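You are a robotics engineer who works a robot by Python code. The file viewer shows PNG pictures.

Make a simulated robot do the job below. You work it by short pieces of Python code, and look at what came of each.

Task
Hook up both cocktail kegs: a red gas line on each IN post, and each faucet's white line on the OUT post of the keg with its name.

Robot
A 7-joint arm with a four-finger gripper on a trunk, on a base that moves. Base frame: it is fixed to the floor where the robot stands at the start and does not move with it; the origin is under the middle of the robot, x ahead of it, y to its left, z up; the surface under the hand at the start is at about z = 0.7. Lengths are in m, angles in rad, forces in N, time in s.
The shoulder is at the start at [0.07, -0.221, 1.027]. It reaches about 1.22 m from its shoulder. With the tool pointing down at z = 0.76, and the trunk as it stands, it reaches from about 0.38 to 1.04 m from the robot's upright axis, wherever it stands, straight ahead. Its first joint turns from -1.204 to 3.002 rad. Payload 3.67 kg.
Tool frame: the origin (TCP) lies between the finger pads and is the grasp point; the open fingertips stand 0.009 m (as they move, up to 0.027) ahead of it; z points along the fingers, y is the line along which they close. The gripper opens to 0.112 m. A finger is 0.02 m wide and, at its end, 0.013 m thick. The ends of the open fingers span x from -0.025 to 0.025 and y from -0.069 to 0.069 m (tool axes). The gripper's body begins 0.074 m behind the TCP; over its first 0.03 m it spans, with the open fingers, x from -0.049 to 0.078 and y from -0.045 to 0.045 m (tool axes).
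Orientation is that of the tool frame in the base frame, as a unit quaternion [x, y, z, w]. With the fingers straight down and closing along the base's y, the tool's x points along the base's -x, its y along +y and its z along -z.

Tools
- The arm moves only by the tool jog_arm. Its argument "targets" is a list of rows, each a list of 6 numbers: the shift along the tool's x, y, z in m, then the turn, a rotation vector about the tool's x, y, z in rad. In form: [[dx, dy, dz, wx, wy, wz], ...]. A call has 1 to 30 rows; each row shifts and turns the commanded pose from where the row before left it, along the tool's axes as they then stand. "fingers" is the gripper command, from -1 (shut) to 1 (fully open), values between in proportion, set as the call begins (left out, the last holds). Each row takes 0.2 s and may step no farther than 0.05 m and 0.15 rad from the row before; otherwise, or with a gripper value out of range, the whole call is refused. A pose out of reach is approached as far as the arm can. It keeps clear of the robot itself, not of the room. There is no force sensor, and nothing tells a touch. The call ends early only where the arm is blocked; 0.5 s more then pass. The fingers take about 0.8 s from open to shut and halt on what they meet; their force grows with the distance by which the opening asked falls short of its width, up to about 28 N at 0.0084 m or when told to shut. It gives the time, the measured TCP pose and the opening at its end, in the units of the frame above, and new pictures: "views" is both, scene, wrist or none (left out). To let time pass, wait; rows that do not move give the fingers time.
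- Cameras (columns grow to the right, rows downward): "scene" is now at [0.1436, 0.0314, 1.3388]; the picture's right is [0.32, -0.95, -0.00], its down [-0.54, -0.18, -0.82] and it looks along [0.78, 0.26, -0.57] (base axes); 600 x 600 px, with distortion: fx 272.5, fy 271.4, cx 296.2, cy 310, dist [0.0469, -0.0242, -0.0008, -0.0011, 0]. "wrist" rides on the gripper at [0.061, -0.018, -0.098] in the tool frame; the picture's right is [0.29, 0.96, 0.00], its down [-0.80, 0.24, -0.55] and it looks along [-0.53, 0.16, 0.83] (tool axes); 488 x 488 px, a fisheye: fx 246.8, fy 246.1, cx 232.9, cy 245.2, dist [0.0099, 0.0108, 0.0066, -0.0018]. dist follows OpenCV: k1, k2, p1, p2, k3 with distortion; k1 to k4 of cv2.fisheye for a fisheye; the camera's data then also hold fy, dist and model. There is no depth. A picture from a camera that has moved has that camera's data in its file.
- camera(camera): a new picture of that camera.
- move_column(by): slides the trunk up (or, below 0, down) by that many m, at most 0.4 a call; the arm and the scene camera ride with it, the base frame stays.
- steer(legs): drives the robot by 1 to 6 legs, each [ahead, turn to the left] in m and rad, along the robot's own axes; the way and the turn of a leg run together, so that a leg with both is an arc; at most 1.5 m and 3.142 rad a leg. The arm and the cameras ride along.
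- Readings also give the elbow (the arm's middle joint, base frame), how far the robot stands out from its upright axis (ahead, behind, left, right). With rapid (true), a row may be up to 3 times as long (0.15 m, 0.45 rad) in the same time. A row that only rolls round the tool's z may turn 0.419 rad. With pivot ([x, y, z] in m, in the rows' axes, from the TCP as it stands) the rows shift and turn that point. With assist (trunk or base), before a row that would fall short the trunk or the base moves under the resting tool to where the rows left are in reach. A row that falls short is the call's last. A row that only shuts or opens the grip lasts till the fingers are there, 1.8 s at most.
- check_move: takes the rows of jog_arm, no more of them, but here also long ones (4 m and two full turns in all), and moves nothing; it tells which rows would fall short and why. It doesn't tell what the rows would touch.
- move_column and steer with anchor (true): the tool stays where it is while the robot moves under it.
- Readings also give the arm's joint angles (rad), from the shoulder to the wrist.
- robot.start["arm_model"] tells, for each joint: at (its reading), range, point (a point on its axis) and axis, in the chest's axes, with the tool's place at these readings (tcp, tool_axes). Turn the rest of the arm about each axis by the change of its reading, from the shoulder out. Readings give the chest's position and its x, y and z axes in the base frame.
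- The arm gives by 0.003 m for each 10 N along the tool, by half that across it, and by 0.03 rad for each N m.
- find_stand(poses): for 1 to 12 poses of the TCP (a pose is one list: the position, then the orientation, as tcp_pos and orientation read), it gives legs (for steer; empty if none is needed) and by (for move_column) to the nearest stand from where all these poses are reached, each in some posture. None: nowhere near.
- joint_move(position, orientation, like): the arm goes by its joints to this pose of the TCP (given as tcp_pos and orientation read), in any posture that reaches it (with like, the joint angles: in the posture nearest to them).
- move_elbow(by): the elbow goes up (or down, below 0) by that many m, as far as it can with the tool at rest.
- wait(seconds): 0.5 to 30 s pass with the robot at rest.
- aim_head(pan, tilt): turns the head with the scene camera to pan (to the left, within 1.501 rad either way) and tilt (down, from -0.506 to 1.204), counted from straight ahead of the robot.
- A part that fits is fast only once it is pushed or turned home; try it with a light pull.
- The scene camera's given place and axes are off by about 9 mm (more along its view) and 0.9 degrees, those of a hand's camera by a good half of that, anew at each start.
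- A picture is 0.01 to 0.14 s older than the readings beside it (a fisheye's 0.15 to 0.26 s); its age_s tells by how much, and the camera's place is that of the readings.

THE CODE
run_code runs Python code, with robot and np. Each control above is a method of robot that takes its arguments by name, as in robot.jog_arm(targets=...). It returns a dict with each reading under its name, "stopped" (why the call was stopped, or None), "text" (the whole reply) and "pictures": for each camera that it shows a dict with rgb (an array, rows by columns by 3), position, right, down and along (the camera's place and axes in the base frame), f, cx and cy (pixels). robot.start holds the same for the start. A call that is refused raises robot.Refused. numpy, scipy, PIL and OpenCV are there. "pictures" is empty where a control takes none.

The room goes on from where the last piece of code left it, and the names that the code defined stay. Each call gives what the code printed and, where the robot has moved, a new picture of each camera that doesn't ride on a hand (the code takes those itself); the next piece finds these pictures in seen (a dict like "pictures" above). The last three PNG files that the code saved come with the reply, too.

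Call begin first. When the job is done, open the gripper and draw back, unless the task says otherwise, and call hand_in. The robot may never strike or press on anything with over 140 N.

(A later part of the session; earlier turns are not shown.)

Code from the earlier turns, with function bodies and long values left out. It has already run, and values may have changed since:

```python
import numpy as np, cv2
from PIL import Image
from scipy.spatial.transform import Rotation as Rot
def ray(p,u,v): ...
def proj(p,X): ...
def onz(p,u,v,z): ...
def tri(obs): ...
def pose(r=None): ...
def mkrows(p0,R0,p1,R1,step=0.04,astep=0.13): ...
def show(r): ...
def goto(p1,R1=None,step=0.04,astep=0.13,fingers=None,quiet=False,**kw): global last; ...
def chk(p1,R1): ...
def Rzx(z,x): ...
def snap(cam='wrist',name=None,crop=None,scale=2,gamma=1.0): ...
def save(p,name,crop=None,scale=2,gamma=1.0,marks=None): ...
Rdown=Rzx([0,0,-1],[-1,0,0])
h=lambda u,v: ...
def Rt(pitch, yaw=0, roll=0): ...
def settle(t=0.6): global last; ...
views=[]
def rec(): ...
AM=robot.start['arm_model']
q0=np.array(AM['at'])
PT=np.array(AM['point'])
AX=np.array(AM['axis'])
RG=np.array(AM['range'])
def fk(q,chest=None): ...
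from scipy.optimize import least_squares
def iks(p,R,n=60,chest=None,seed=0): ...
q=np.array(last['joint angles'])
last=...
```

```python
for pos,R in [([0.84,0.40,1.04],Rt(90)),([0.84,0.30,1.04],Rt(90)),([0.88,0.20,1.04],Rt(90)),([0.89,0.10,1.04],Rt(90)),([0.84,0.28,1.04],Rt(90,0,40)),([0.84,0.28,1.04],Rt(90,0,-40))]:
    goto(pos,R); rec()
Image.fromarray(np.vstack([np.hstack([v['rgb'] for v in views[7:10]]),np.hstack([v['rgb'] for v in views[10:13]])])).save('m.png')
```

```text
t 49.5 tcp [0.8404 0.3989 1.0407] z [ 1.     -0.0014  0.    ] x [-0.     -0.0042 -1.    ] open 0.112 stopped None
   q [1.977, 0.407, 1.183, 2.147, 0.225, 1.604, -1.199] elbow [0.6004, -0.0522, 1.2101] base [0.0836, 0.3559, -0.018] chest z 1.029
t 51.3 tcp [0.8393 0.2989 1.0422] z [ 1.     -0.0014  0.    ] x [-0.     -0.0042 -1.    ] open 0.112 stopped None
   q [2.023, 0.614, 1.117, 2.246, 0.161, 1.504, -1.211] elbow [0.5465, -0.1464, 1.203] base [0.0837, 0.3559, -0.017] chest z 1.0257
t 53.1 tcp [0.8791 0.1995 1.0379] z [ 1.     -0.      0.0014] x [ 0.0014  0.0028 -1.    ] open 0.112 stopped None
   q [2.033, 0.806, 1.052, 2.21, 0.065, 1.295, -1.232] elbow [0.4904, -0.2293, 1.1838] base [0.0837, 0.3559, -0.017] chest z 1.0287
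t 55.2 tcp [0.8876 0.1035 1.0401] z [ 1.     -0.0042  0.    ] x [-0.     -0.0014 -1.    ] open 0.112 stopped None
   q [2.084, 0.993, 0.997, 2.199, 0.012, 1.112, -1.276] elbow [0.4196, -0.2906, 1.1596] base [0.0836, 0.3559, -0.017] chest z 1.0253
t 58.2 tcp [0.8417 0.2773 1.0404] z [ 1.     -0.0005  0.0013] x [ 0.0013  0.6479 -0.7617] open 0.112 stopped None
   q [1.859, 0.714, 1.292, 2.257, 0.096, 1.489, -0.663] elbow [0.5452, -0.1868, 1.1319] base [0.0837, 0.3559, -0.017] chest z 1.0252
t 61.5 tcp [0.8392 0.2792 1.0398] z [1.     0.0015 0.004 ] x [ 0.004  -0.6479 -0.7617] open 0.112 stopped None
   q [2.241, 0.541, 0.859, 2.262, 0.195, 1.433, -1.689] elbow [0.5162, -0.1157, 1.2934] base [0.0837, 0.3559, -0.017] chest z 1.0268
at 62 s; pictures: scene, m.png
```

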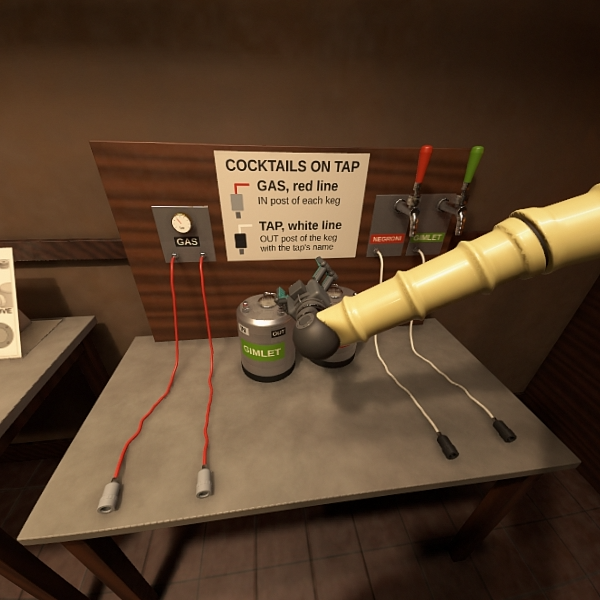

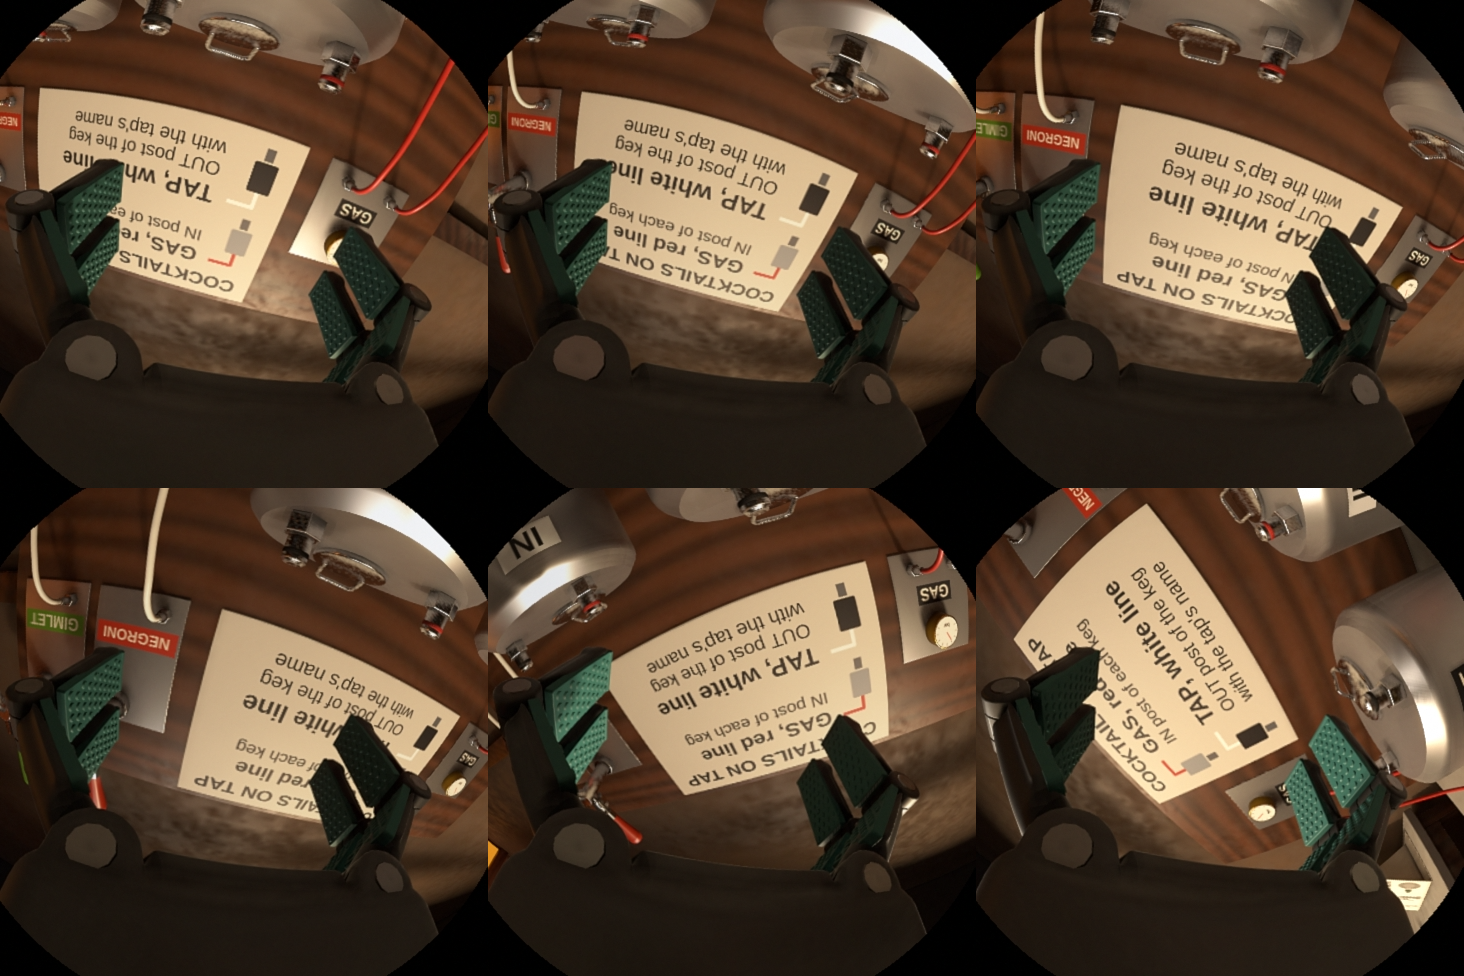

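```python
def camrays(p,uv):
    x=(uv[:,0]-p['cx'])/p['f'];y=(uv[:,1]-p['cy'])/p['fy'];td=np.hypot(x,y);k=p['dist'];t=td.copy()
    for _ in range(20): t=td/(1+k[0]*t**2+k[1]*t**4+k[2]*t**6+k[3]*t**8)
    return np.c_[np.sin(t)*x/td,np.sin(t)*y/td,np.cos(t)]
def camR(p): return np.c_[p['right'],p['down'],p['along']]
def corr(p,c):
    q=dict(p); M=camR(p); U,_,Vt=np.linalg.svd(M); M=U@Vt
    q['position']=np.array(p['position'])+M@c[:3]; M=M@Rot.from_rotvec(c[3:6]).as_matrix()
    q['right'],q['down'],q['along']=M.T; return q
mask=np.zeros((488,488),np.uint8); cv2.circle(mask,(233,245),275,255,-1)
cv2.fillPoly(mask,[np.array([(0,185),(90,155),(130,155),(125,260),(95,315),(150,355),(310,375),(305,290),(330,222),(365,222),(440,290),(425,380),(488,488),(0,488)])],0)
sift=cv2.SIFT_create(contrastThreshold=0.02)
F=[]
for v in views:
    g=cv2.cvtColor(v['rgb'],cv2.COLOR_RGB2GRAY)
    kp,de=sift.detectAndCompute(g,mask); uv=np.array([k.pt for k in kp])-0.25
    F.append((uv,de,camrays(v,uv)))
def epi(pa,pb,ra,rb):
    da=ra@camR(pa).T;db=rb@camR(pb).T;b=pb['position']-pa['position'];b=b/np.linalg.norm(b)
    na=np.cross(b,da);nb=np.cross(b,db)
    return 246*(na*db).sum(1)/np.sqrt((na**2).sum(1)+(nb**2).sum(1))
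bf=cv2.BFMatcher();M=[]
for i in range(len(views)):
    for j in range(i):
        m=[a for a,b in bf.knnMatch(F[i][1],F[j][1],k=2) if a.distance<0.7*b.distance]
        if len(m)<4: continue
        ra=F[i][2][[a.queryIdx for a in m]];rb=F[j][2][[a.trainIdx for a in m]]
        e=epi(views[i],views[j],ra,rb);ok=abs(e)<7
        if ok.sum()>=4:M.append((i,j,ra[ok],rb[ok]))
print([(i,j,len(a)) for i,j,a,b in M])
def res(c):
    V=[corr(v,c) for v in views]
    return np.concatenate([epi(V[i],V[j],a,b) for i,j,a,b in M]+[c[:3]/0.005*0.5,c[3:]/0.008*0.5])
s=least_squares(res,np.zeros(6),loss='cauchy',f_scale=0.5,x_scale=0.01)
print(s.x,np.median(abs(res(np.zeros(6)))),np.median(abs(s.fun)))
print(np.sqrt(np.diag(np.linalg.inv(s.jac.T@s.jac)))*0.4)
CAL=s.x
```

```text
[(1, 0, 5), (2, 0, 10), (2, 1, 5), (3, 0, 19), (3, 1, 4), (4, 1, 16), (4, 3, 47), (5, 0, 6), (5, 2, 4), (5, 3, 44), (5, 4, 79), (6, 1, 5), (6, 3, 22), (6, 4, 66), (6, 5, 30), (7, 1, 18), (7, 3, 43), (7, 4, 31), (7, 6, 12), (8, 1, 10), (8, 3, 55), (8, 4, 29), (8, 5, 6), (8, 6, 14), (8, 7, 256), (9, 3, 44), (9, 4, 17), (9, 6, 14), (9, 7, 108), (9, 8, 242), (10, 3, 35), (10, 4, 19), (10, 6, 11), (10, 7, 56), (10, 8, 87), (10, 9, 197), (11, 1, 17), (11, 3, 56), (11, 4, 31), (11, 6, 12), (11, 7, 201), (11, 8, 290), (11, 9, 193), (11, 10, 78), (12, 3, 60), (12, 4, 18), (12, 5, 5), (12, 6, 13), (12, 7, 171), (12, 8, 262), (12, 9, 241), (12, 10, 98), (12, 11, 213)]
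[ 0.0024 -0.0018  0.0032  0.003  -0.0063  0.0017] 0.42425245321327437 0.28489379559115974
[0.0001 0.0002 0.0001 0.0005 0.0004 0.0002]
at 62 s; pictures: none, as the robot has not moved
```

```python
def projN(p,X):
    c=(X-p['position'])@camR(p)
    if p['model']=='fisheye':
        r=np.maximum(np.hypot(c[...,0],c[...,1]),1e-9);t=np.arctan2(r,c[...,2]);k=p['dist']
        td=t*(1+k[0]*t**2+k[1]*t**4+k[2]*t**6+k[3]*t**8)
        return p['cx']+p['f']*td*c[...,0]/r,p['cy']+p['fy']*td*c[...,1]/r
    x=c[...,0]/c[...,2];y=c[...,1]/c[...,2];k1,k2,p1,p2,k3=p['dist'];r2=x*x+y*y;f=1+k1*r2+k2*r2**2+k3*r2**3
    return p['cx']+p['f']*(x*f+2*p1*x*y+p2*(r2+2*x*x)),p['cy']+p['fy']*(y*f+p1*(r2+2*y*y)+2*p2*x*y)
def ortho(p,C,e1,e2,w,hh,s,gamma=0.7,grid=0.01,label=None,lines=True):
    # plane through C, e1 right, e2 up; half sizes w,hh (m); s px per mm
    C=np.array(C,float);e1=np.array(e1,float);e2=np.array(e2,float)
    nx=int(w*1000*s);ny=int(hh*1000*s)
    a=np.arange(-nx,nx)/(1000*s);b=-np.arange(-ny,ny)/(1000*s)
    X=C+a[None,:,None]*e1+b[:,None,None]*e2
    u,v=projN(p,X)
    im=cv2.remap(p['rgb'],u.astype(np.float32),v.astype(np.float32),cv2.INTER_CUBIC)
    im=(255*(im/255.)**gamma).astype(np.uint8)
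    if lines:
        g=int(round(grid*1000*s))
        for i in range(-(nx//g),nx//g+1):
            for j in range(-(ny//g),ny//g+1):
                cv2.circle(im,(nx+i*g,ny+j*g),1,(0,255,255),-1)
        im[::6,nx]=(0,255,0);im[ny,::6]=(0,255,0)
    if label: cv2.putText(im,str(label),(4,14),0,0.5,(255,255,0),1)
    return im
def side(p,C,w=0.02,hh=0.025,s=6,**k):
    d=np.array(C)-p['position'];d[2]=0;d/=np.linalg.norm(d)
    return ortho(p,C,[d[1],-d[0],0],[0,0,1],w,hh,s,**k)
def tile(ims,n):
    ims=list(ims)
    while len(ims)%n: ims.append(np.zeros_like(ims[0]))
    return np.vstack([np.hstack(ims[i:i+n]) for i in range(0,len(ims),n)])
V=[corr(v,CAL) for v in views]
posts={'GO':np.array([0.875,0.334,0.955]),'GI':np.array([0.90,0.433,0.955]),'NI':np.array([0.932,0.211,0.955]),'NO':np.array([0.94,0.11,0.955])}
use={'GO':[0,1,7,8,12,2],'GI':[1,4,5,7,8,2],'NI':[0,2,8,9,10,11],'NO':[2,4,5,9,10,11]}
Image.fromarray(tile([side(V[i],posts[k],label=f'{k} {i}') for k in use for i in use[k]],6)).save('m.png')
```

```text
at 62 s; pictures: m.png
```

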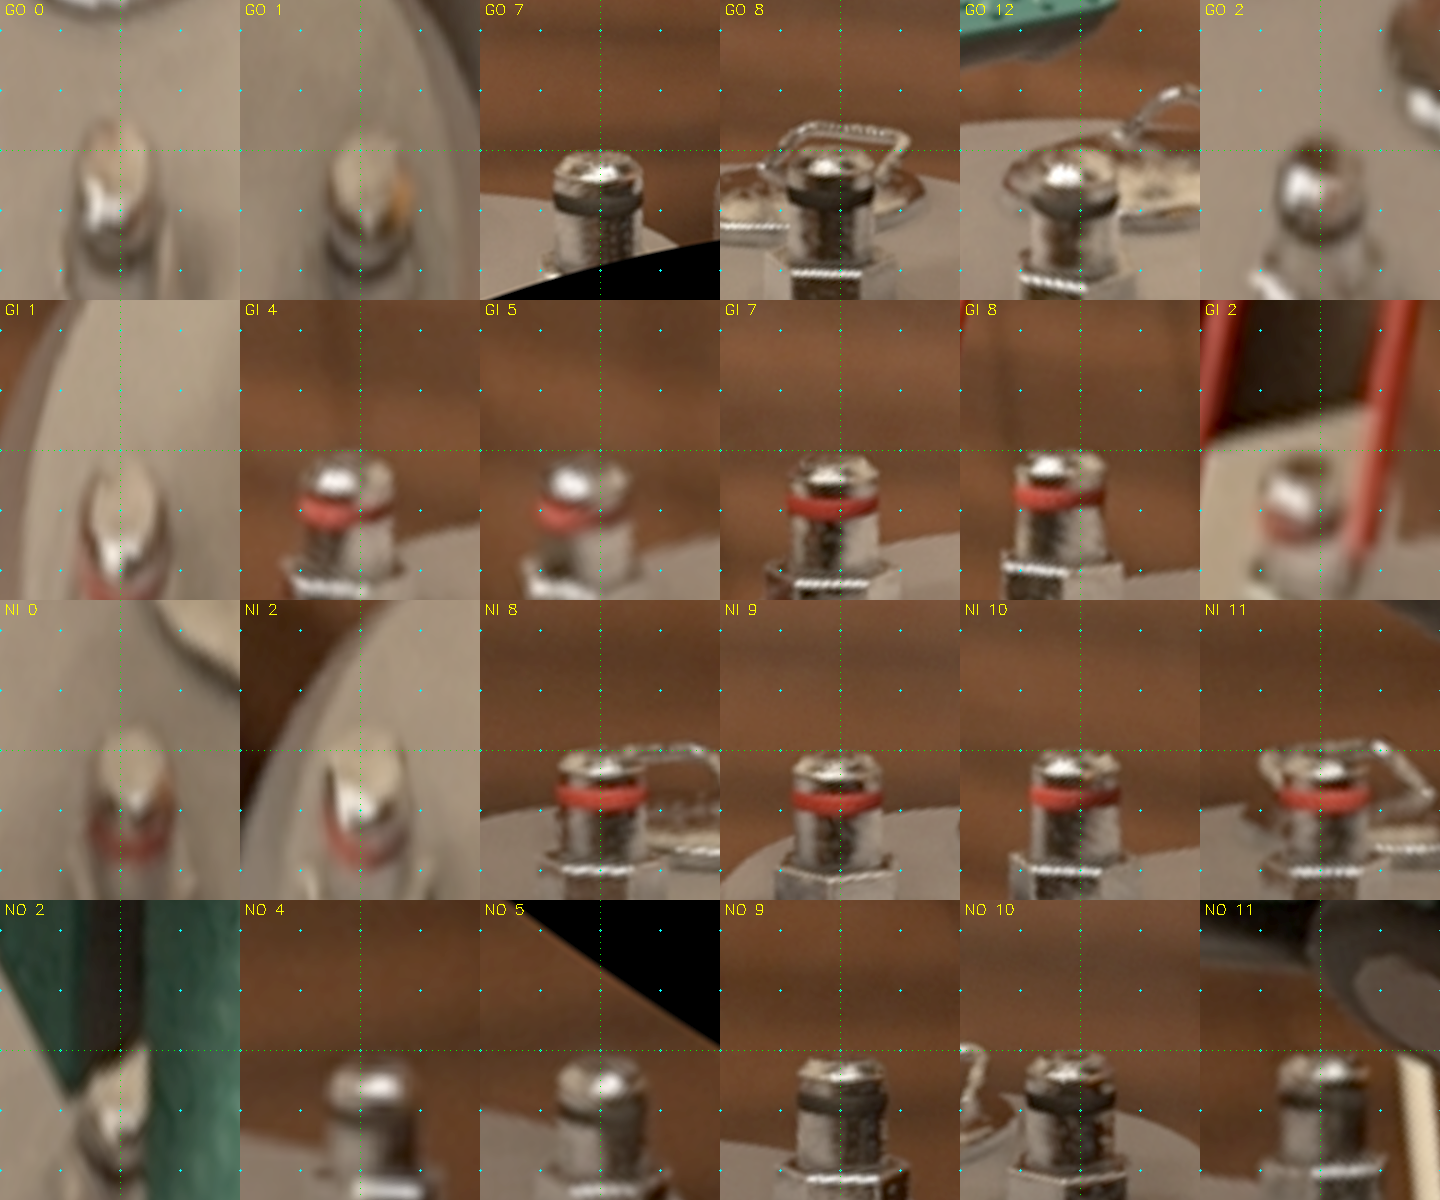

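```python
def solve_axis(C,obs):
    A=[];b=[]
    for p,off in obs:
        d=C-p['position'];L=np.linalg.norm(d);d[2]=0;d/=np.linalg.norm(d);e=np.array([d[1],-d[0]])
        w=0.15/L;A.append(e*w);b.append(off/1000*w)
    A=np.array(A);b=np.array(b);x=np.linalg.lstsq(A,b,rcond=None)[0]
    return C+np.r_[x,0],np.round((A@x-b)*1000,1)
offs={'GO':[-.8,1.5,-.3,-1.5,-1,-.2],'GI':[.7,-2.3,-2.3,-1.2,-3.3,-2.7],'NI':[1.8,1,.3,-.5,-.8,.7],'NO':[-.5,1.7,.2,.3,-1.7,.3]}
for k in use:
    c,r_=solve_axis(posts[k],[(V[i],o) for i,o in zip(use[k],offs[k])]);c[2]=0.953;posts[k]=c;print(k,c,r_)
goto([0.76,0.1,1.05],Rt(60))
goto([0.62,-0.05,0.86],Rt(0)); A1=corr(rec(),CAL)
goto([0.62,-0.14,0.82],Rt(0)); A2=corr(rec(),CAL)
goto([0.60,-0.05,0.79],Rt(0)); A3=corr(rec(),CAL)
Image.fromarray(np.hstack([a['rgb'] for a in (A1,A2,A3)])).save('m.png')
Image.fromarray(tile([ortho(a,[0.60,-0.05,0.715],[0,-1,0],[1,0,0],0.04,0.05,6) for a in (A1,A2,A3)],3)).save('o.png')
```

```text
GO [0.8738 0.3346 0.953 ] [-0.2 -0.8  0.2  0.5 -0.2 -0.5]
GI [0.8956 0.4327 0.953 ] [-0.4  0.2 -0.1  0.1  0.3 -0.5]
NI [0.931  0.2108 0.953 ] [-0.7 -0.8  0.2  0.5  0.2 -0. ]
NO [0.9374 0.1111 0.953 ] [-0.3 -0.5  0.1 -0.1  0.2  0.5]
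t 64.0 tcp [0.7596 0.1006 1.0491] z [ 0.8669  0.0055 -0.4985] x [-0.4985 -0.0015 -0.8669] open 0.112 stopped None
   q [2.426, 1.086, 0.948, 2.379, 0.883, 1.11, -1.669] elbow [0.3319, -0.3168, 1.2166] base [0.0837, 0.3559, -0.017] chest z 1.0273
t 66.3 tcp [ 0.6178 -0.0525  0.8616] z [-0.002  0.006 -1.   ] x [-1.     0.004  0.002] open 0.112 stopped None
   q [2.438, 1.323, 0.74, 2.225, 1.738, 1.473, -2.344] elbow [0.2579, -0.3683, 1.1267] base [0.0837, 0.3559, -0.017] chest z 1.027
t 67.9 tcp [ 0.6208 -0.1396  0.8209] z [-0.002  0.006 -1.   ] x [-1.     0.002  0.002] open 0.112 stopped None
   q [2.443, 1.471, 0.686, 2.136, 1.632, 1.518, -2.527] elbow [0.2064, -0.387, 1.0667] base [0.0837, 0.3559, -0.017] chest z 1.0282
t 69.5 tcp [ 0.5981 -0.0487  0.7869] z [-0.002 -0.008 -1.   ] x [-1.    -0.004  0.002] open 0.112 stopped None
   q [2.361, 1.344, 0.668, 2.278, 1.611, 1.382, -2.307] elbow [0.2553, -0.3734, 1.1022] base [0.0836, 0.3559, -0.018] chest z 1.0227
at 70 s; pictures: scene, m.png, o.png
```

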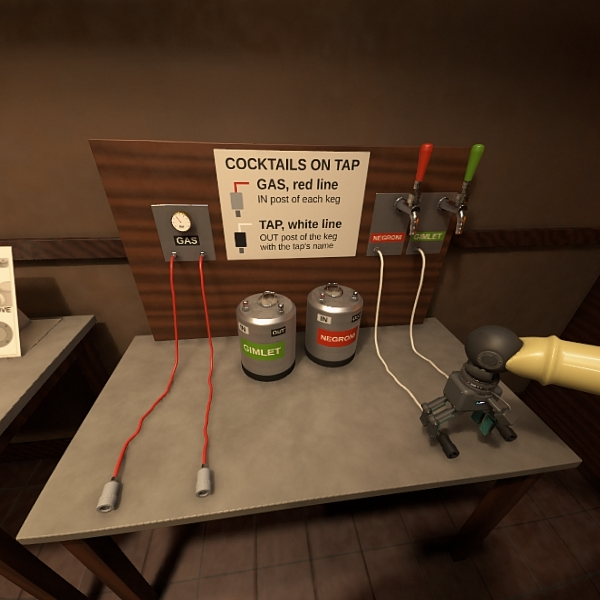

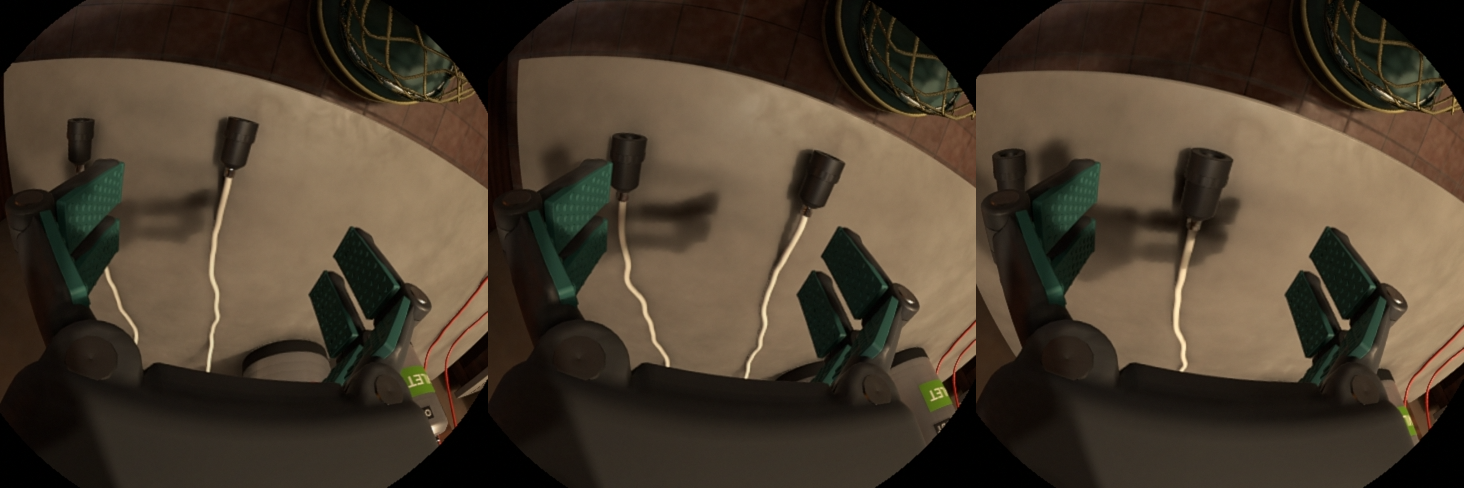

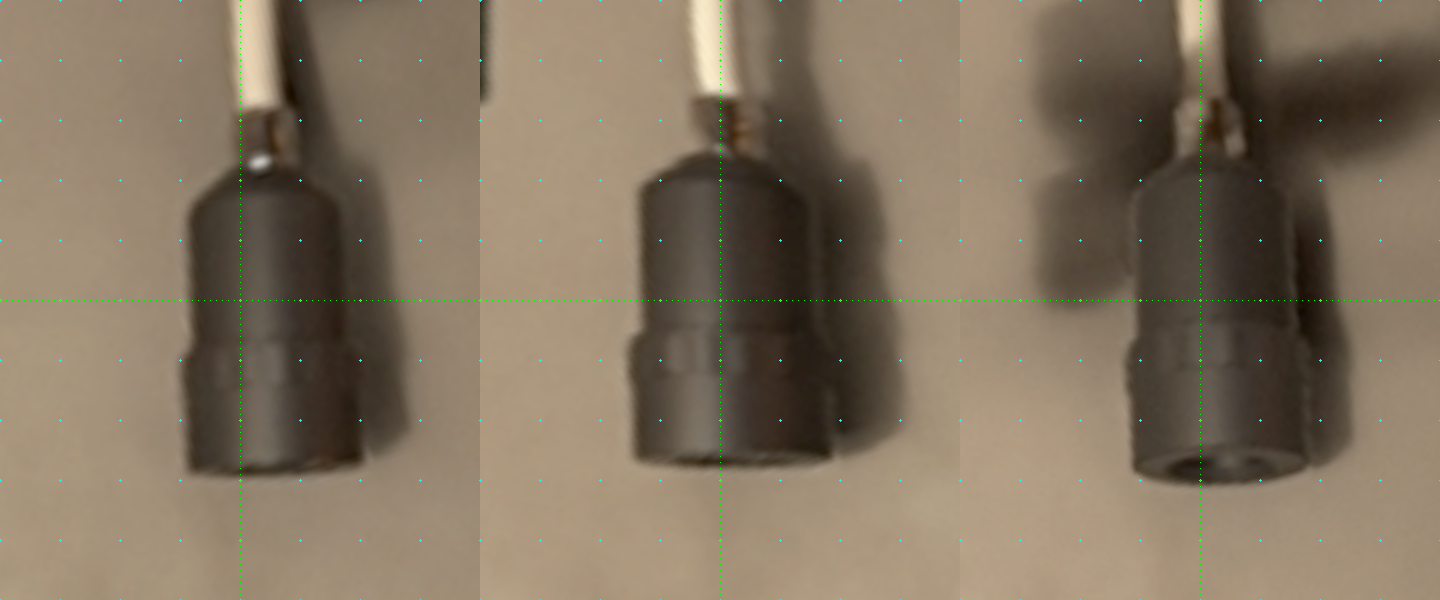

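```python
for a in (A1,A2,A3): print(a['tcp'],a['R'].as_matrix()[:,2],a['position'],a['R'].inv().apply(a['position']-a['tcp']),a['R'].inv().apply(a['along']),a['age_s'])
A3b=corr(rec(),CAL)
a=A3b;print(a['tcp'],a['R'].as_matrix()[:,2],a['position'])
print(np.abs(A3b['rgb'].astype(float)-A3['rgb']).mean())
# table height by texture correlation
def hp(im):
    g=cv2.cvtColor(im,cv2.COLOR_RGB2GRAY).astype(np.float32); return cv2.GaussianBlur(g,(0,0),1.5)-cv2.GaussianBlur(g,(0,0),8)
def shift(a,b,C,w=0.05):
    ia=hp(ortho(a,C,[0,-1,0],[1,0,0],w,w,1,lines=False));ib=hp(ortho(b,C,[0,-1,0],[1,0,0],w+0.012,w+0.012,1,lines=False))
    m=cv2.matchTemplate(ib,ia,cv2.TM_CCOEFF_NORMED);_,mx,_,l=cv2.minMaxLoc(m);return round(mx,2),l[0]-12,l[1]-12
for z in (0.69,0.70,0.71):
    print(z,shift(A1,A2,[0.60,0.05,z]),shift(A1,A3,[0.60,0.05,z]),shift(V[0],V[1],[0.66,0.38,z],0.07),shift(V[0],V[2],[0.66,0.38,z],0.07),shift(V[1],V[2],[0.68,0.38,z],0.07))
```

```text
[ 0.6183 -0.0526  0.8617] [-0.004  0.002 -1.   ] [ 0.5577 -0.0697  0.9574] [ 0.0609 -0.0172 -0.0955] [-0.5296  0.1523  0.8345] 0.219
[ 0.6197 -0.1395  0.8223] [-0.002  0.002 -1.   ] [ 0.5607 -0.1536  0.9169] [ 0.0591 -0.0142 -0.0945] [-0.5295  0.1524  0.8345] 0.221
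[ 0.5987 -0.0485  0.7867] [-0.004 -0.006 -1.   ] [ 0.5384 -0.0646  0.8824] [ 0.0608 -0.0164 -0.0953] [-0.5305  0.1544  0.8335] 0.222
[ 0.5986 -0.0487  0.7867] [-0.004 -0.006 -1.   ] [ 0.5384 -0.0647  0.8824]
2.457668469497447
0.69 (0.07, 12, -12) (0.1, -4, -1) (0.89, 3, 2) (0.87, -2, -1) (0.72, -5, -3)
0.7 (0.06, 12, -12) (0.07, -3, 1) (0.89, -1, 1) (0.87, 1, -2) (0.7, 2, -4)
0.71 (0.09, 7, -12) (0.06, -2, -1) (0.88, -4, 1) (0.86, 4, -3) (0.68, 9, -5)
at 71 s; pictures: scene
```

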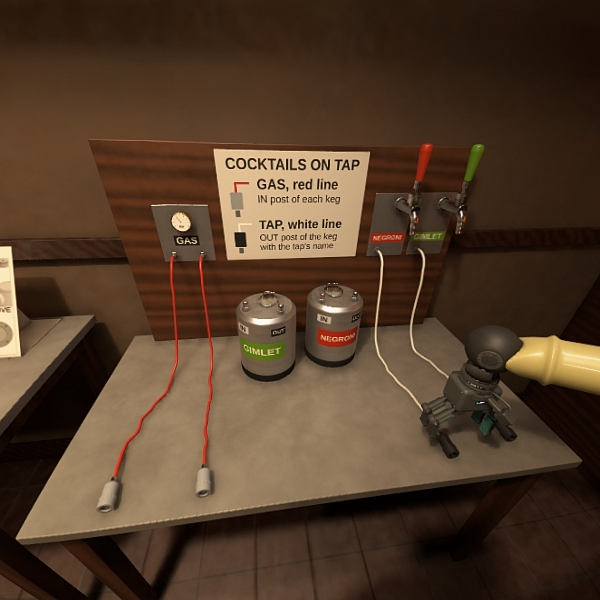

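```python
D=np.array([np.r_[v['R'].inv().apply(v['position']-v['tcp']),(v['R'].inv()*Rot.from_matrix(camR(v))).as_rotvec()] for v in views])
print(D); print(D.mean(0),D.std(0))
n=13
def res2(x):
    c=x[:6];d=x[6:].reshape(n,6)
    Vv=[corr(corr(v,c),dd) for v,dd in zip(views,d)]
    return np.concatenate([epi(Vv[i],Vv[j],a,b)/0.3 for i,j,a,b in M]+[c[:3]/0.005,c[3:]/0.008,(d[:,:3]/0.0007).ravel(),(d[:,3:]/0.002).ravel()])
s2=least_squares(res2,np.r_[CAL,np.zeros(n*6)],loss='soft_l1',f_scale=1.0,x_scale=0.01,max_nfev=30)
print(s2.x[:6],np.median(abs(s2.fun))*0.3);print(s2.x[6:].reshape(n,6)*1000)
```

```text
[[ 0.0606 -0.019  -0.0997 -0.502  -0.375   1.2408]
 [ 0.06   -0.02   -0.0981 -0.5043 -0.3743  1.2392]
 [ 0.0602 -0.0187 -0.0971 -0.5017 -0.3765  1.2394]
 [ 0.0593 -0.0176 -0.0994 -0.5044 -0.3721  1.24  ]
 [ 0.0613 -0.0198 -0.0981 -0.5036 -0.374   1.2426]
 [ 0.0604 -0.0192 -0.0984 -0.5052 -0.374   1.2404]
 [ 0.0615 -0.0184 -0.0982 -0.5049 -0.3782  1.2393]
 [ 0.0598 -0.0205 -0.0975 -0.5026 -0.3749  1.238 ]
 [ 0.0605 -0.0184 -0.097  -0.5027 -0.374   1.2392]
 [ 0.0609 -0.0178 -0.0994 -0.504  -0.3758  1.2396]
 [ 0.0608 -0.0193 -0.0971 -0.5012 -0.3739  1.2415]
 [ 0.0596 -0.0192 -0.0965 -0.5059 -0.3734  1.2386]
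 [ 0.061  -0.0191 -0.0961 -0.5053 -0.3743  1.2411]
 [ 0.0605 -0.0195 -0.0991 -0.5029 -0.3751  1.2383]
 [ 0.0587 -0.0165 -0.0981 -0.5034 -0.3745  1.24  ]
 [ 0.0604 -0.0188 -0.0989 -0.5065 -0.374   1.2414]
 [ 0.0603 -0.0187 -0.0989 -0.5065 -0.374   1.2414]]
[ 0.0603 -0.0189 -0.0981 -0.5039 -0.3746  1.2401] [0.0007 0.0009 0.001  0.0016 0.0013 0.0012]
[ 0.0003  0.0001  0.0004  0.0061 -0.0037 -0.0003] 0.14079811550615717
[[ -0.6076  -0.0995  -0.2593   1.04     2.1649   2.8724]
 [  2.4837  -0.5311  -2.2316  -4.4053  -0.8836  -0.663 ]
 [  0.2136   0.7322   0.2405   0.4501   2.5822  -2.2804]
 [ -2.0276  -0.2169   0.6164   2.2465   2.9402  -0.5627]
 [  0.0906  -0.0642   1.3909  -2.3272  -0.9103  -3.6067]
 [  0.3332  -0.3396  -0.8471   4.1718   1.2252   3.1058]
 [ -0.298    0.212    0.1132   1.8835  -0.0658  -1.5293]
 [ -0.2859   0.1671   0.2523  -1.7832   3.3742   1.8221]
 [  0.5194  -0.6837  -0.0567  -3.1412  -1.9159  -0.0396]
 [ -0.7571   5.0151  -0.2786  15.3054  -3.7707   1.3661]
 [ -0.2127   4.8827  -1.5783  13.3206  -6.8806   0.1413]
 [  0.0326  -2.2748   1.394  -10.9561   1.1219   1.3648]
 [  2.1357   0.0007   0.1264  -1.7785  -5.6832  -1.9815]]
at 71 s; pictures: none, as the robot has not moved
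```

```python
TC=D[:,:3].mean(0); RC=Rot.from_rotvec(D[:,3:].mean(0))
def look(t=0.5):
    # picture with pose fused from the tool reading and the camera's own data
    settle(t); p=robot.camera(camera='wrist')['pictures']['wrist']
    tp,R=pose(); Mc=Rot.from_matrix(camR(p)); Rb=Mc*RC.inv()
    Rm=R*Rot.from_rotvec(0.5*(R.inv()*Rb).as_rotvec())
    tm=0.5*(tp+p['position']-Rm.apply(TC))
    q=dict(p); q['position']=tm+Rm.apply(TC); q['right'],q['down'],q['along']=(Rm*RC).as_matrix().T
    q=corr(q,CAL); q['tcp']=tm; q['R']=Rm; return q
def fine(p,R,n=1,**k):
    goto(p,R,quiet=True,**k)
    for _ in range(n):
        settle(0.5); a,b=pose()
        if np.linalg.norm(a-p)<0.001 and (b.inv()*R).magnitude()<0.005: break
        goto(p,R,quiet=True)
    show(last)
def fcmd(w): return w/0.112*2-1
Rg=Rt(0,1.6); Pg=np.array([0.601,-0.0535,0.730])
fine(Pg+[0,0,0.03],Rg,fingers=fcmd(0.06))
B1=look()
save(B1,'w.png')
ax=Rg.as_matrix()
Image.fromarray(ortho(B1,[Pg[0],Pg[1],0.7145],-ax[:,1],-ax[:,0],0.04,0.05,6)).save('o.png')
print(B1['tcp'],last['opening'])
```

```text
t 72.3 tcp [ 0.6015 -0.0532  0.7608] z [ 0.004   0.0021 -1.    ] x [-0.9997 -0.026  -0.004 ] open 0.06 stopped None
   q [2.327, 1.346, 0.646, 2.264, 1.573, 1.33, -2.339] elbow [0.2565, -0.3747, 1.0973] base [0.0837, 0.3559, -0.017] chest z 1.0227
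[ 0.6018 -0.0534  0.7613] 0.06
at 73 s; pictures: scene, w.png, o.png
```

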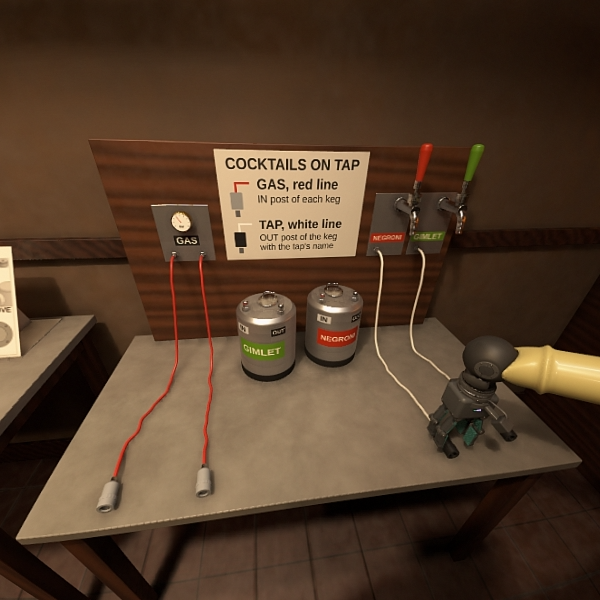

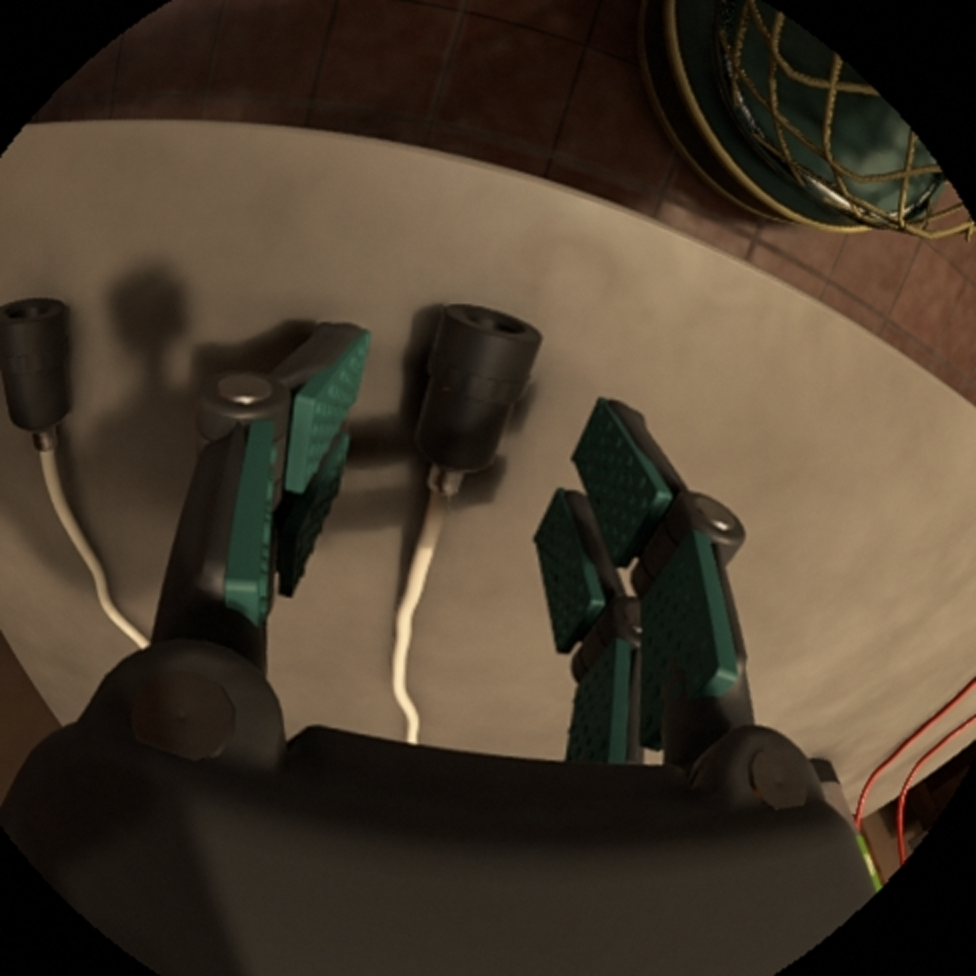

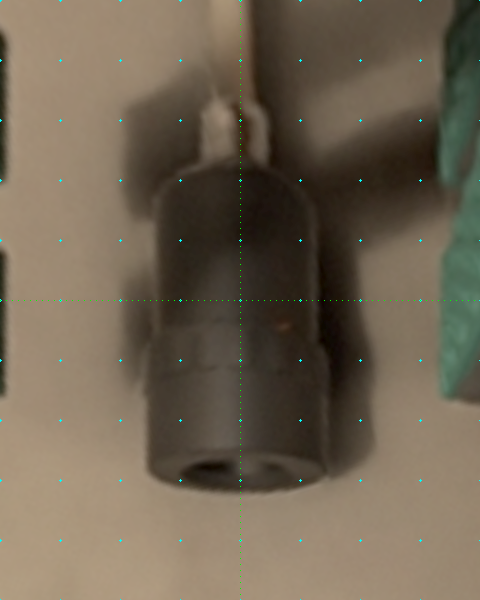

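```python
def toolray(p,u,v):
    o,d=ray(p,u,v); return p['R'].inv().apply(o-p['tcp']),p['R'].inv().apply(d)
for n_,uv,y in [('L outer',(370,333),-0.03),('L2',(349,434),-0.03),('R outer',(603,399),0.03),('R inner',(572,457),0.03),('R2 a',(558,490),0.03),('R2 b',(534,540),0.03),('R base',(657,503),0.03)]:
    o,d=toolray(B1,*h(*uv)); print(n_,o+d*(y-o[1])/d[1])
for n_,uv,x in [('L outer',(370,333),0.025),('R outer',(603,399),0.025),('R inner',(572,457),0.005),('R2 b',(534,540),-0.025)]:
    o,d=toolray(B1,*h(*uv)); print(n_,o+d*(x-o[0])/d[0])
Image.fromarray(ortho(B1,B1['tcp']+B1['R'].apply([0,0,0.023]),-B1['R'].as_matrix()[:,1],-B1['R'].as_matrix()[:,0],0.05,0.05,6)).save('o.png')
```

```text
L outer [ 0.0259 -0.03    0.0169]
L2 [-0.0019 -0.03    0.0172]
R outer [0.025  0.03   0.0201]
R inner [0.0052 0.03   0.0233]
R2 a [-0.0057  0.03    0.0224]
R2 b [-0.0251  0.03    0.0226]
R base [ 0.0238  0.03   -0.0248]
L outer [ 0.025  -0.0303  0.0197]
R outer [0.025  0.03   0.0202]
R inner [0.005  0.0301 0.0237]
R2 b [-0.025   0.03    0.0225]
at 73 s; pictures: o.png
```

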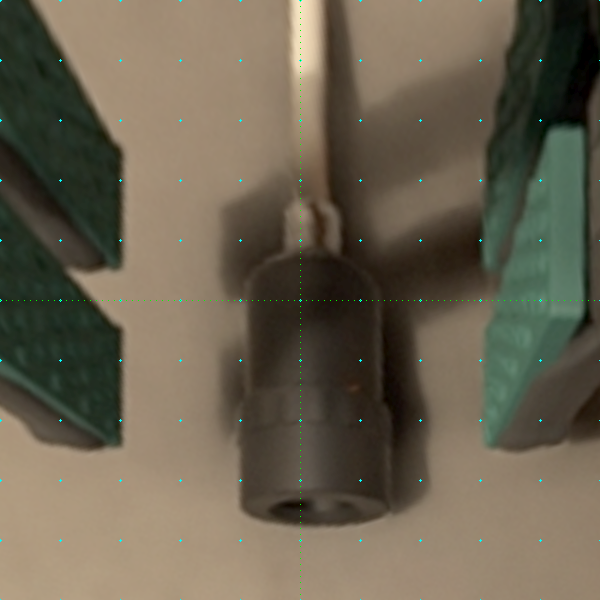

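```python
Pg=np.array([0.601,-0.053,0.729])
fine(Pg,Rg,step=0.015)
def grip(f):
    global last
    last=robot.jog_arm(targets=[[0]*6],fingers=f); return last
grip(fcmd(0.04)); grip(-1); show(last)
B2=look()
def toolview(p,z=0.0145,s=6):
    m=p['R'].as_matrix(); return ortho(p,p['tcp']+m@[0,0,z],-m[:,1],-m[:,0],0.04,0.06,s)
save(B2,'w.png',gamma=0.7); Image.fromarray(toolview(B2)).save('o.png'); print(B2['tcp'],last['opening'])
```

```text
t 74.8 tcp [ 0.6019 -0.0531  0.7282] z [-0.     0.002 -1.   ] x [-0.9997 -0.024  -0.    ] open 0.06 stopped None
   q [2.274, 1.328, 0.618, 2.255, 1.527, 1.267, -2.327] elbow [0.2689, -0.3697, 1.0945] base [0.0837, 0.3559, -0.017] chest z 1.0227
t 76.0 tcp [ 0.6021 -0.0531  0.7283] z [ 0.0001 -0.006  -1.    ] x [-0.9997 -0.024   0.0001] open 0.0276 stopped None
   q [2.274, 1.323, 0.616, 2.255, 1.524, 1.269, -2.321] elbow [0.2709, -0.3687, 1.0959] base [0.0837, 0.3559, -0.017] chest z 1.0227
[ 0.6023 -0.0535  0.7282] 0.0276
at 77 s; pictures: scene, w.png, o.png
```

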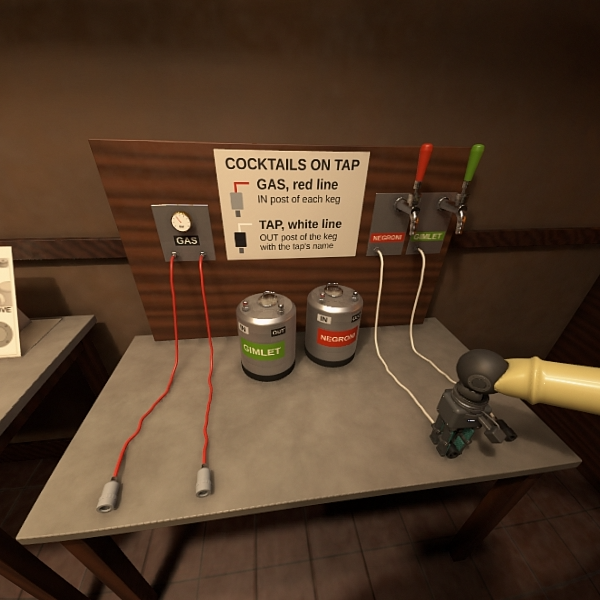

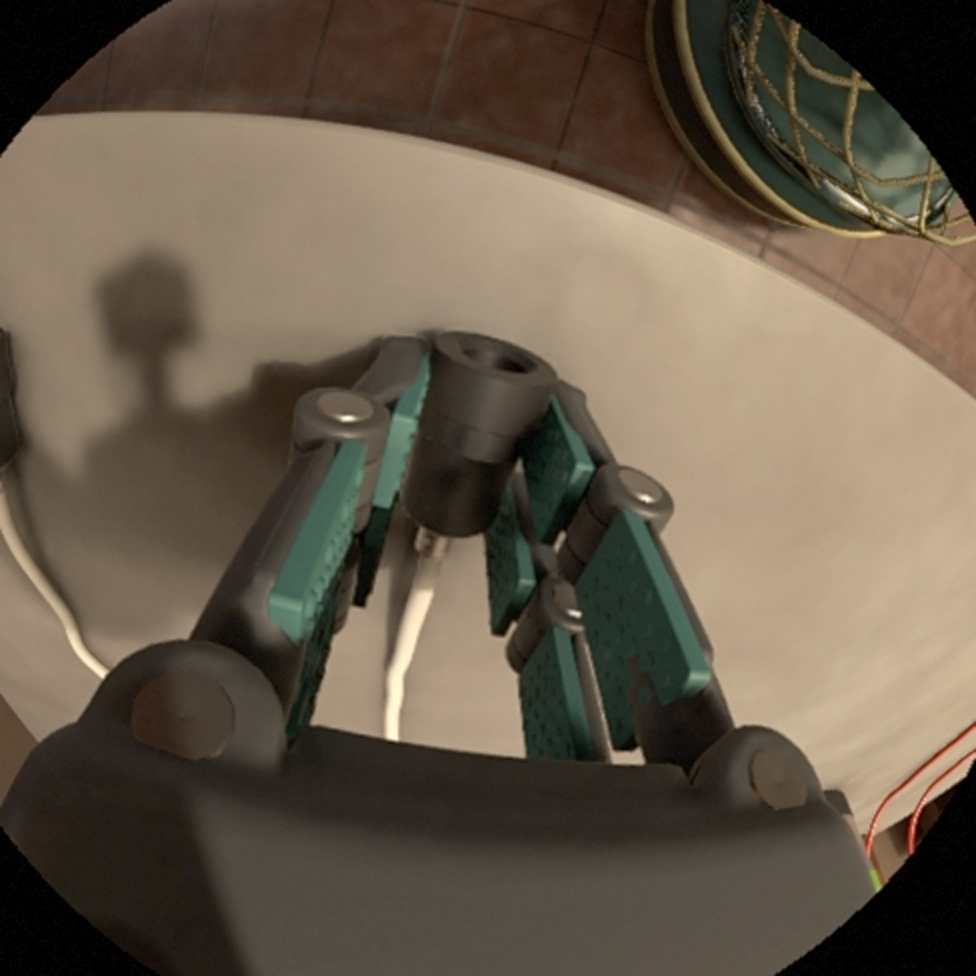

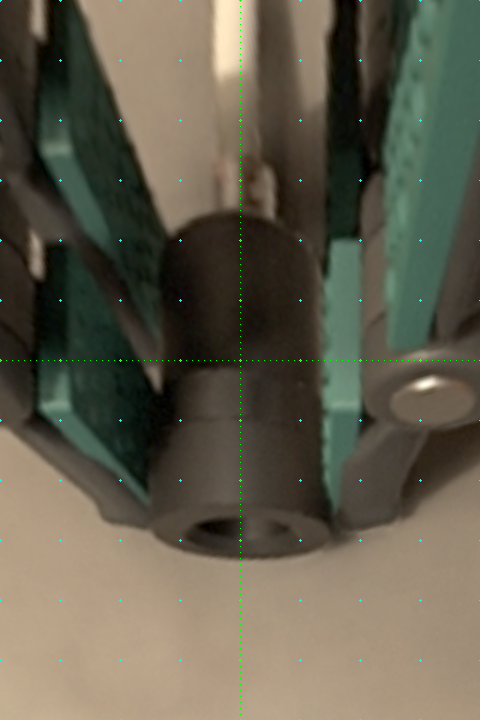

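```python
goto([0.605,-0.053,0.79],Rg,step=0.02)
goto([0.70,-0.02,0.90],Rt(45),step=0.025,astep=0.08)
goto([0.82,0.02,0.99],Rt(90),step=0.025,astep=0.08)
B3=look()
save(B3,'w.png',gamma=0.7); Image.fromarray(np.hstack([toolview(B2),toolview(B3)])).save('o.png')
```

```text
t 77.8 tcp [ 0.6045 -0.0541  0.7893] z [-0.0001  0.006  -1.    ] x [-0.9997 -0.024  -0.0001] open 0.0276 stopped None
   q [2.375, 1.347, 0.658, 2.26, 1.623, 1.374, -2.351] elbow [0.2545, -0.3741, 1.1021] base [0.0837, 0.3559, -0.017] chest z 1.0227
t 80.1 tcp [ 0.6997 -0.0199  0.901 ] z [ 0.7043 -0.0033 -0.7099] x [-0.7099 -0.0078 -0.7043] open 0.0276 stopped None
   q [2.443, 1.415, 0.735, 2.416, 0.977, 1.082, -2.019] elbow [0.2277, -0.3792, 1.0864] base [0.0837, 0.3559, -0.017] chest z 1.0227
t 82.6 tcp [0.8182 0.0212 0.9897] z [1.     0.0057 0.    ] x [-0.      0.0028 -1.    ] open 0.0276 stopped None
   q [2.108, 1.239, 0.871, 2.325, -0.161, 1.025, -1.274] elbow [0.3198, -0.3543, 1.1056] base [0.0836, 0.3559, -0.017] chest z 1.028
at 83 s; pictures: scene, w.png, o.png
```

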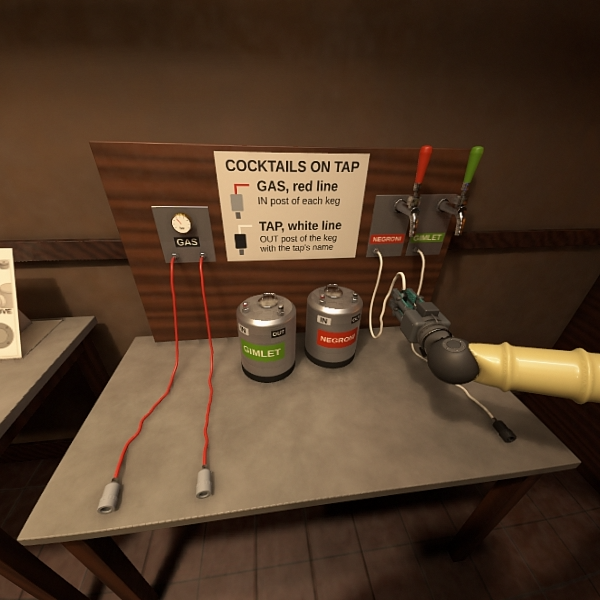

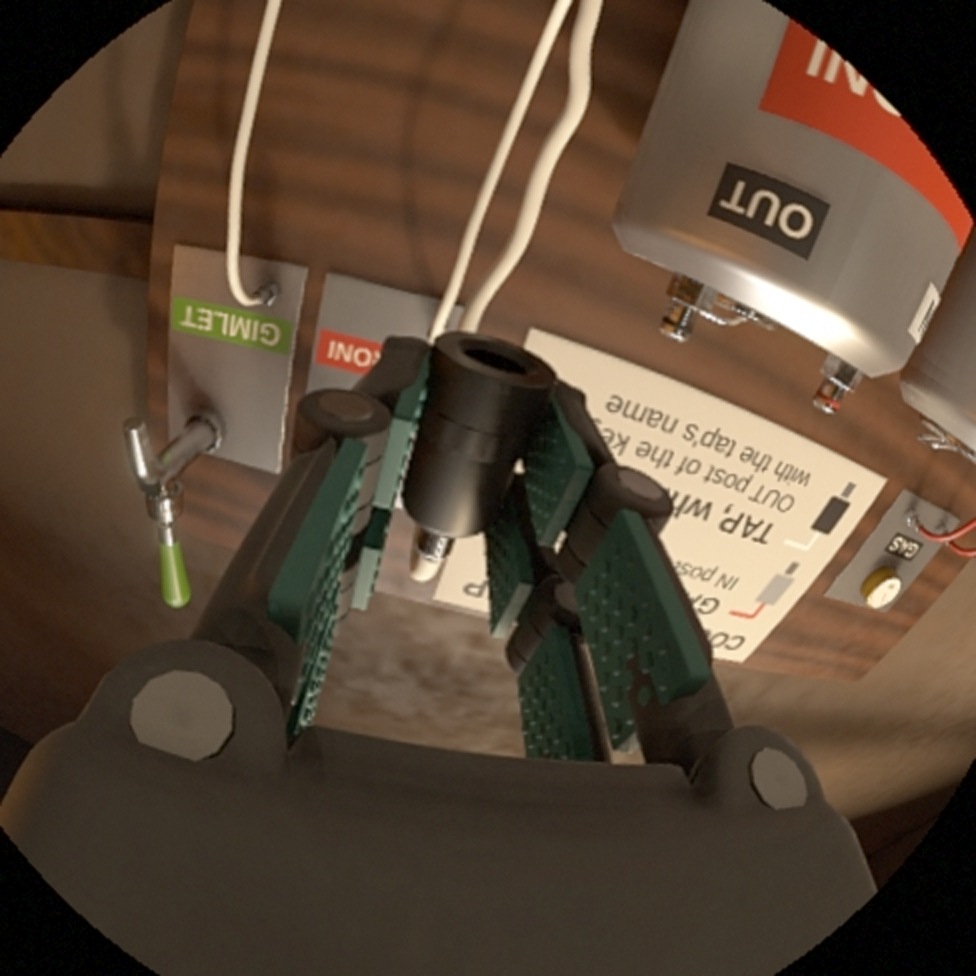

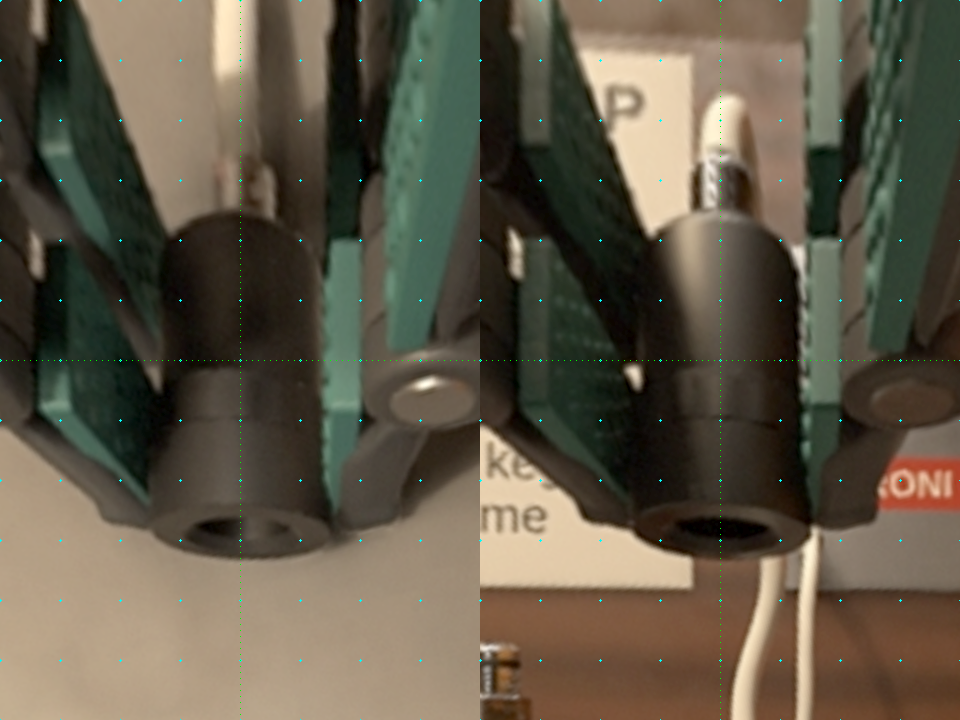

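```python
mo=np.array([0.0282,0,0.0140])
def at(post,dz,R): return post+[0,0,dz]-R.apply(mo)
def circ(C,e1,e2,r): 
    t=np.linspace(0,2*np.pi,48)[:,None]; return C+r*np.cos(t)*e1+r*np.sin(t)*e2
def plugview(p,post,s=8):
    m=p['R'].as_matrix(); mw=p['tcp']+m@mo
    print('mouth',mw,'minus post (mm)',np.round((mw-post)*1000,1),'axis',m[:,0])
    return side(p,post,w=0.035,hh=0.045,s=s,gamma=0.6)
Rp=Rt(90)
goto([0.90,0.05,1.01],Rp,step=0.02)
goto(at(posts['NO'],0.025,Rp),Rp,step=0.015); C1=look()
fine(at(posts['NO'],0.008,Rp),Rp,step=0.01)
C2=look()
save(C2,'w.png',gamma=0.7); Image.fromarray(np.hstack([plugview(C1,posts['NO']),plugview(C2,posts['NO'])])).save('o.png')
```

```text
t 84.7 tcp [0.9014 0.0486 1.0095] z [ 1.     -0.0043  0.0056] x [ 0.0057  0.0042 -1.    ] open 0.0276 stopped None
   q [2.077, 1.059, 0.92, 2.154, -0.101, 1.019, -1.213] elbow [0.3959, -0.312, 1.1445] base [0.0836, 0.3559, -0.017] chest z 1.03
t 86.5 tcp [0.9244 0.1134 1.0063] z [ 1.      0.0042 -0.    ] x [ 0.     -0.0014 -1.    ] open 0.0276 stopped None
   q [2.053, 0.915, 0.941, 2.114, -0.054, 1.098, -1.182] elbow [0.4513, -0.2693, 1.168] base [0.0837, 0.3559, -0.017] chest z 1.0262
t 89.2 tcp [0.9219 0.1097 0.9907] z [ 0.9999 -0.0099 -0.0085] x [-0.0085 -0.0014 -1.    ] open 0.0276 stopped None
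   q [2.025, 0.915, 0.939, 2.115, -0.07, 1.117, -1.173] elbow [0.4576, -0.2699, 1.1581] base [0.0837, 0.3559, -0.017] chest z 1.0283
mouth [0.9387 0.113  0.9778] minus post (mm) [ 1.4  1.9 24.8] axis [ 0.0005 -0.0022 -1.    ]
mouth [0.9364 0.1101 0.9619] minus post (mm) [-0.9 -1.   8.9] axis [-0.0087 -0.0019 -1.    ]
at 90 s; pictures: scene, w.png, o.png
```

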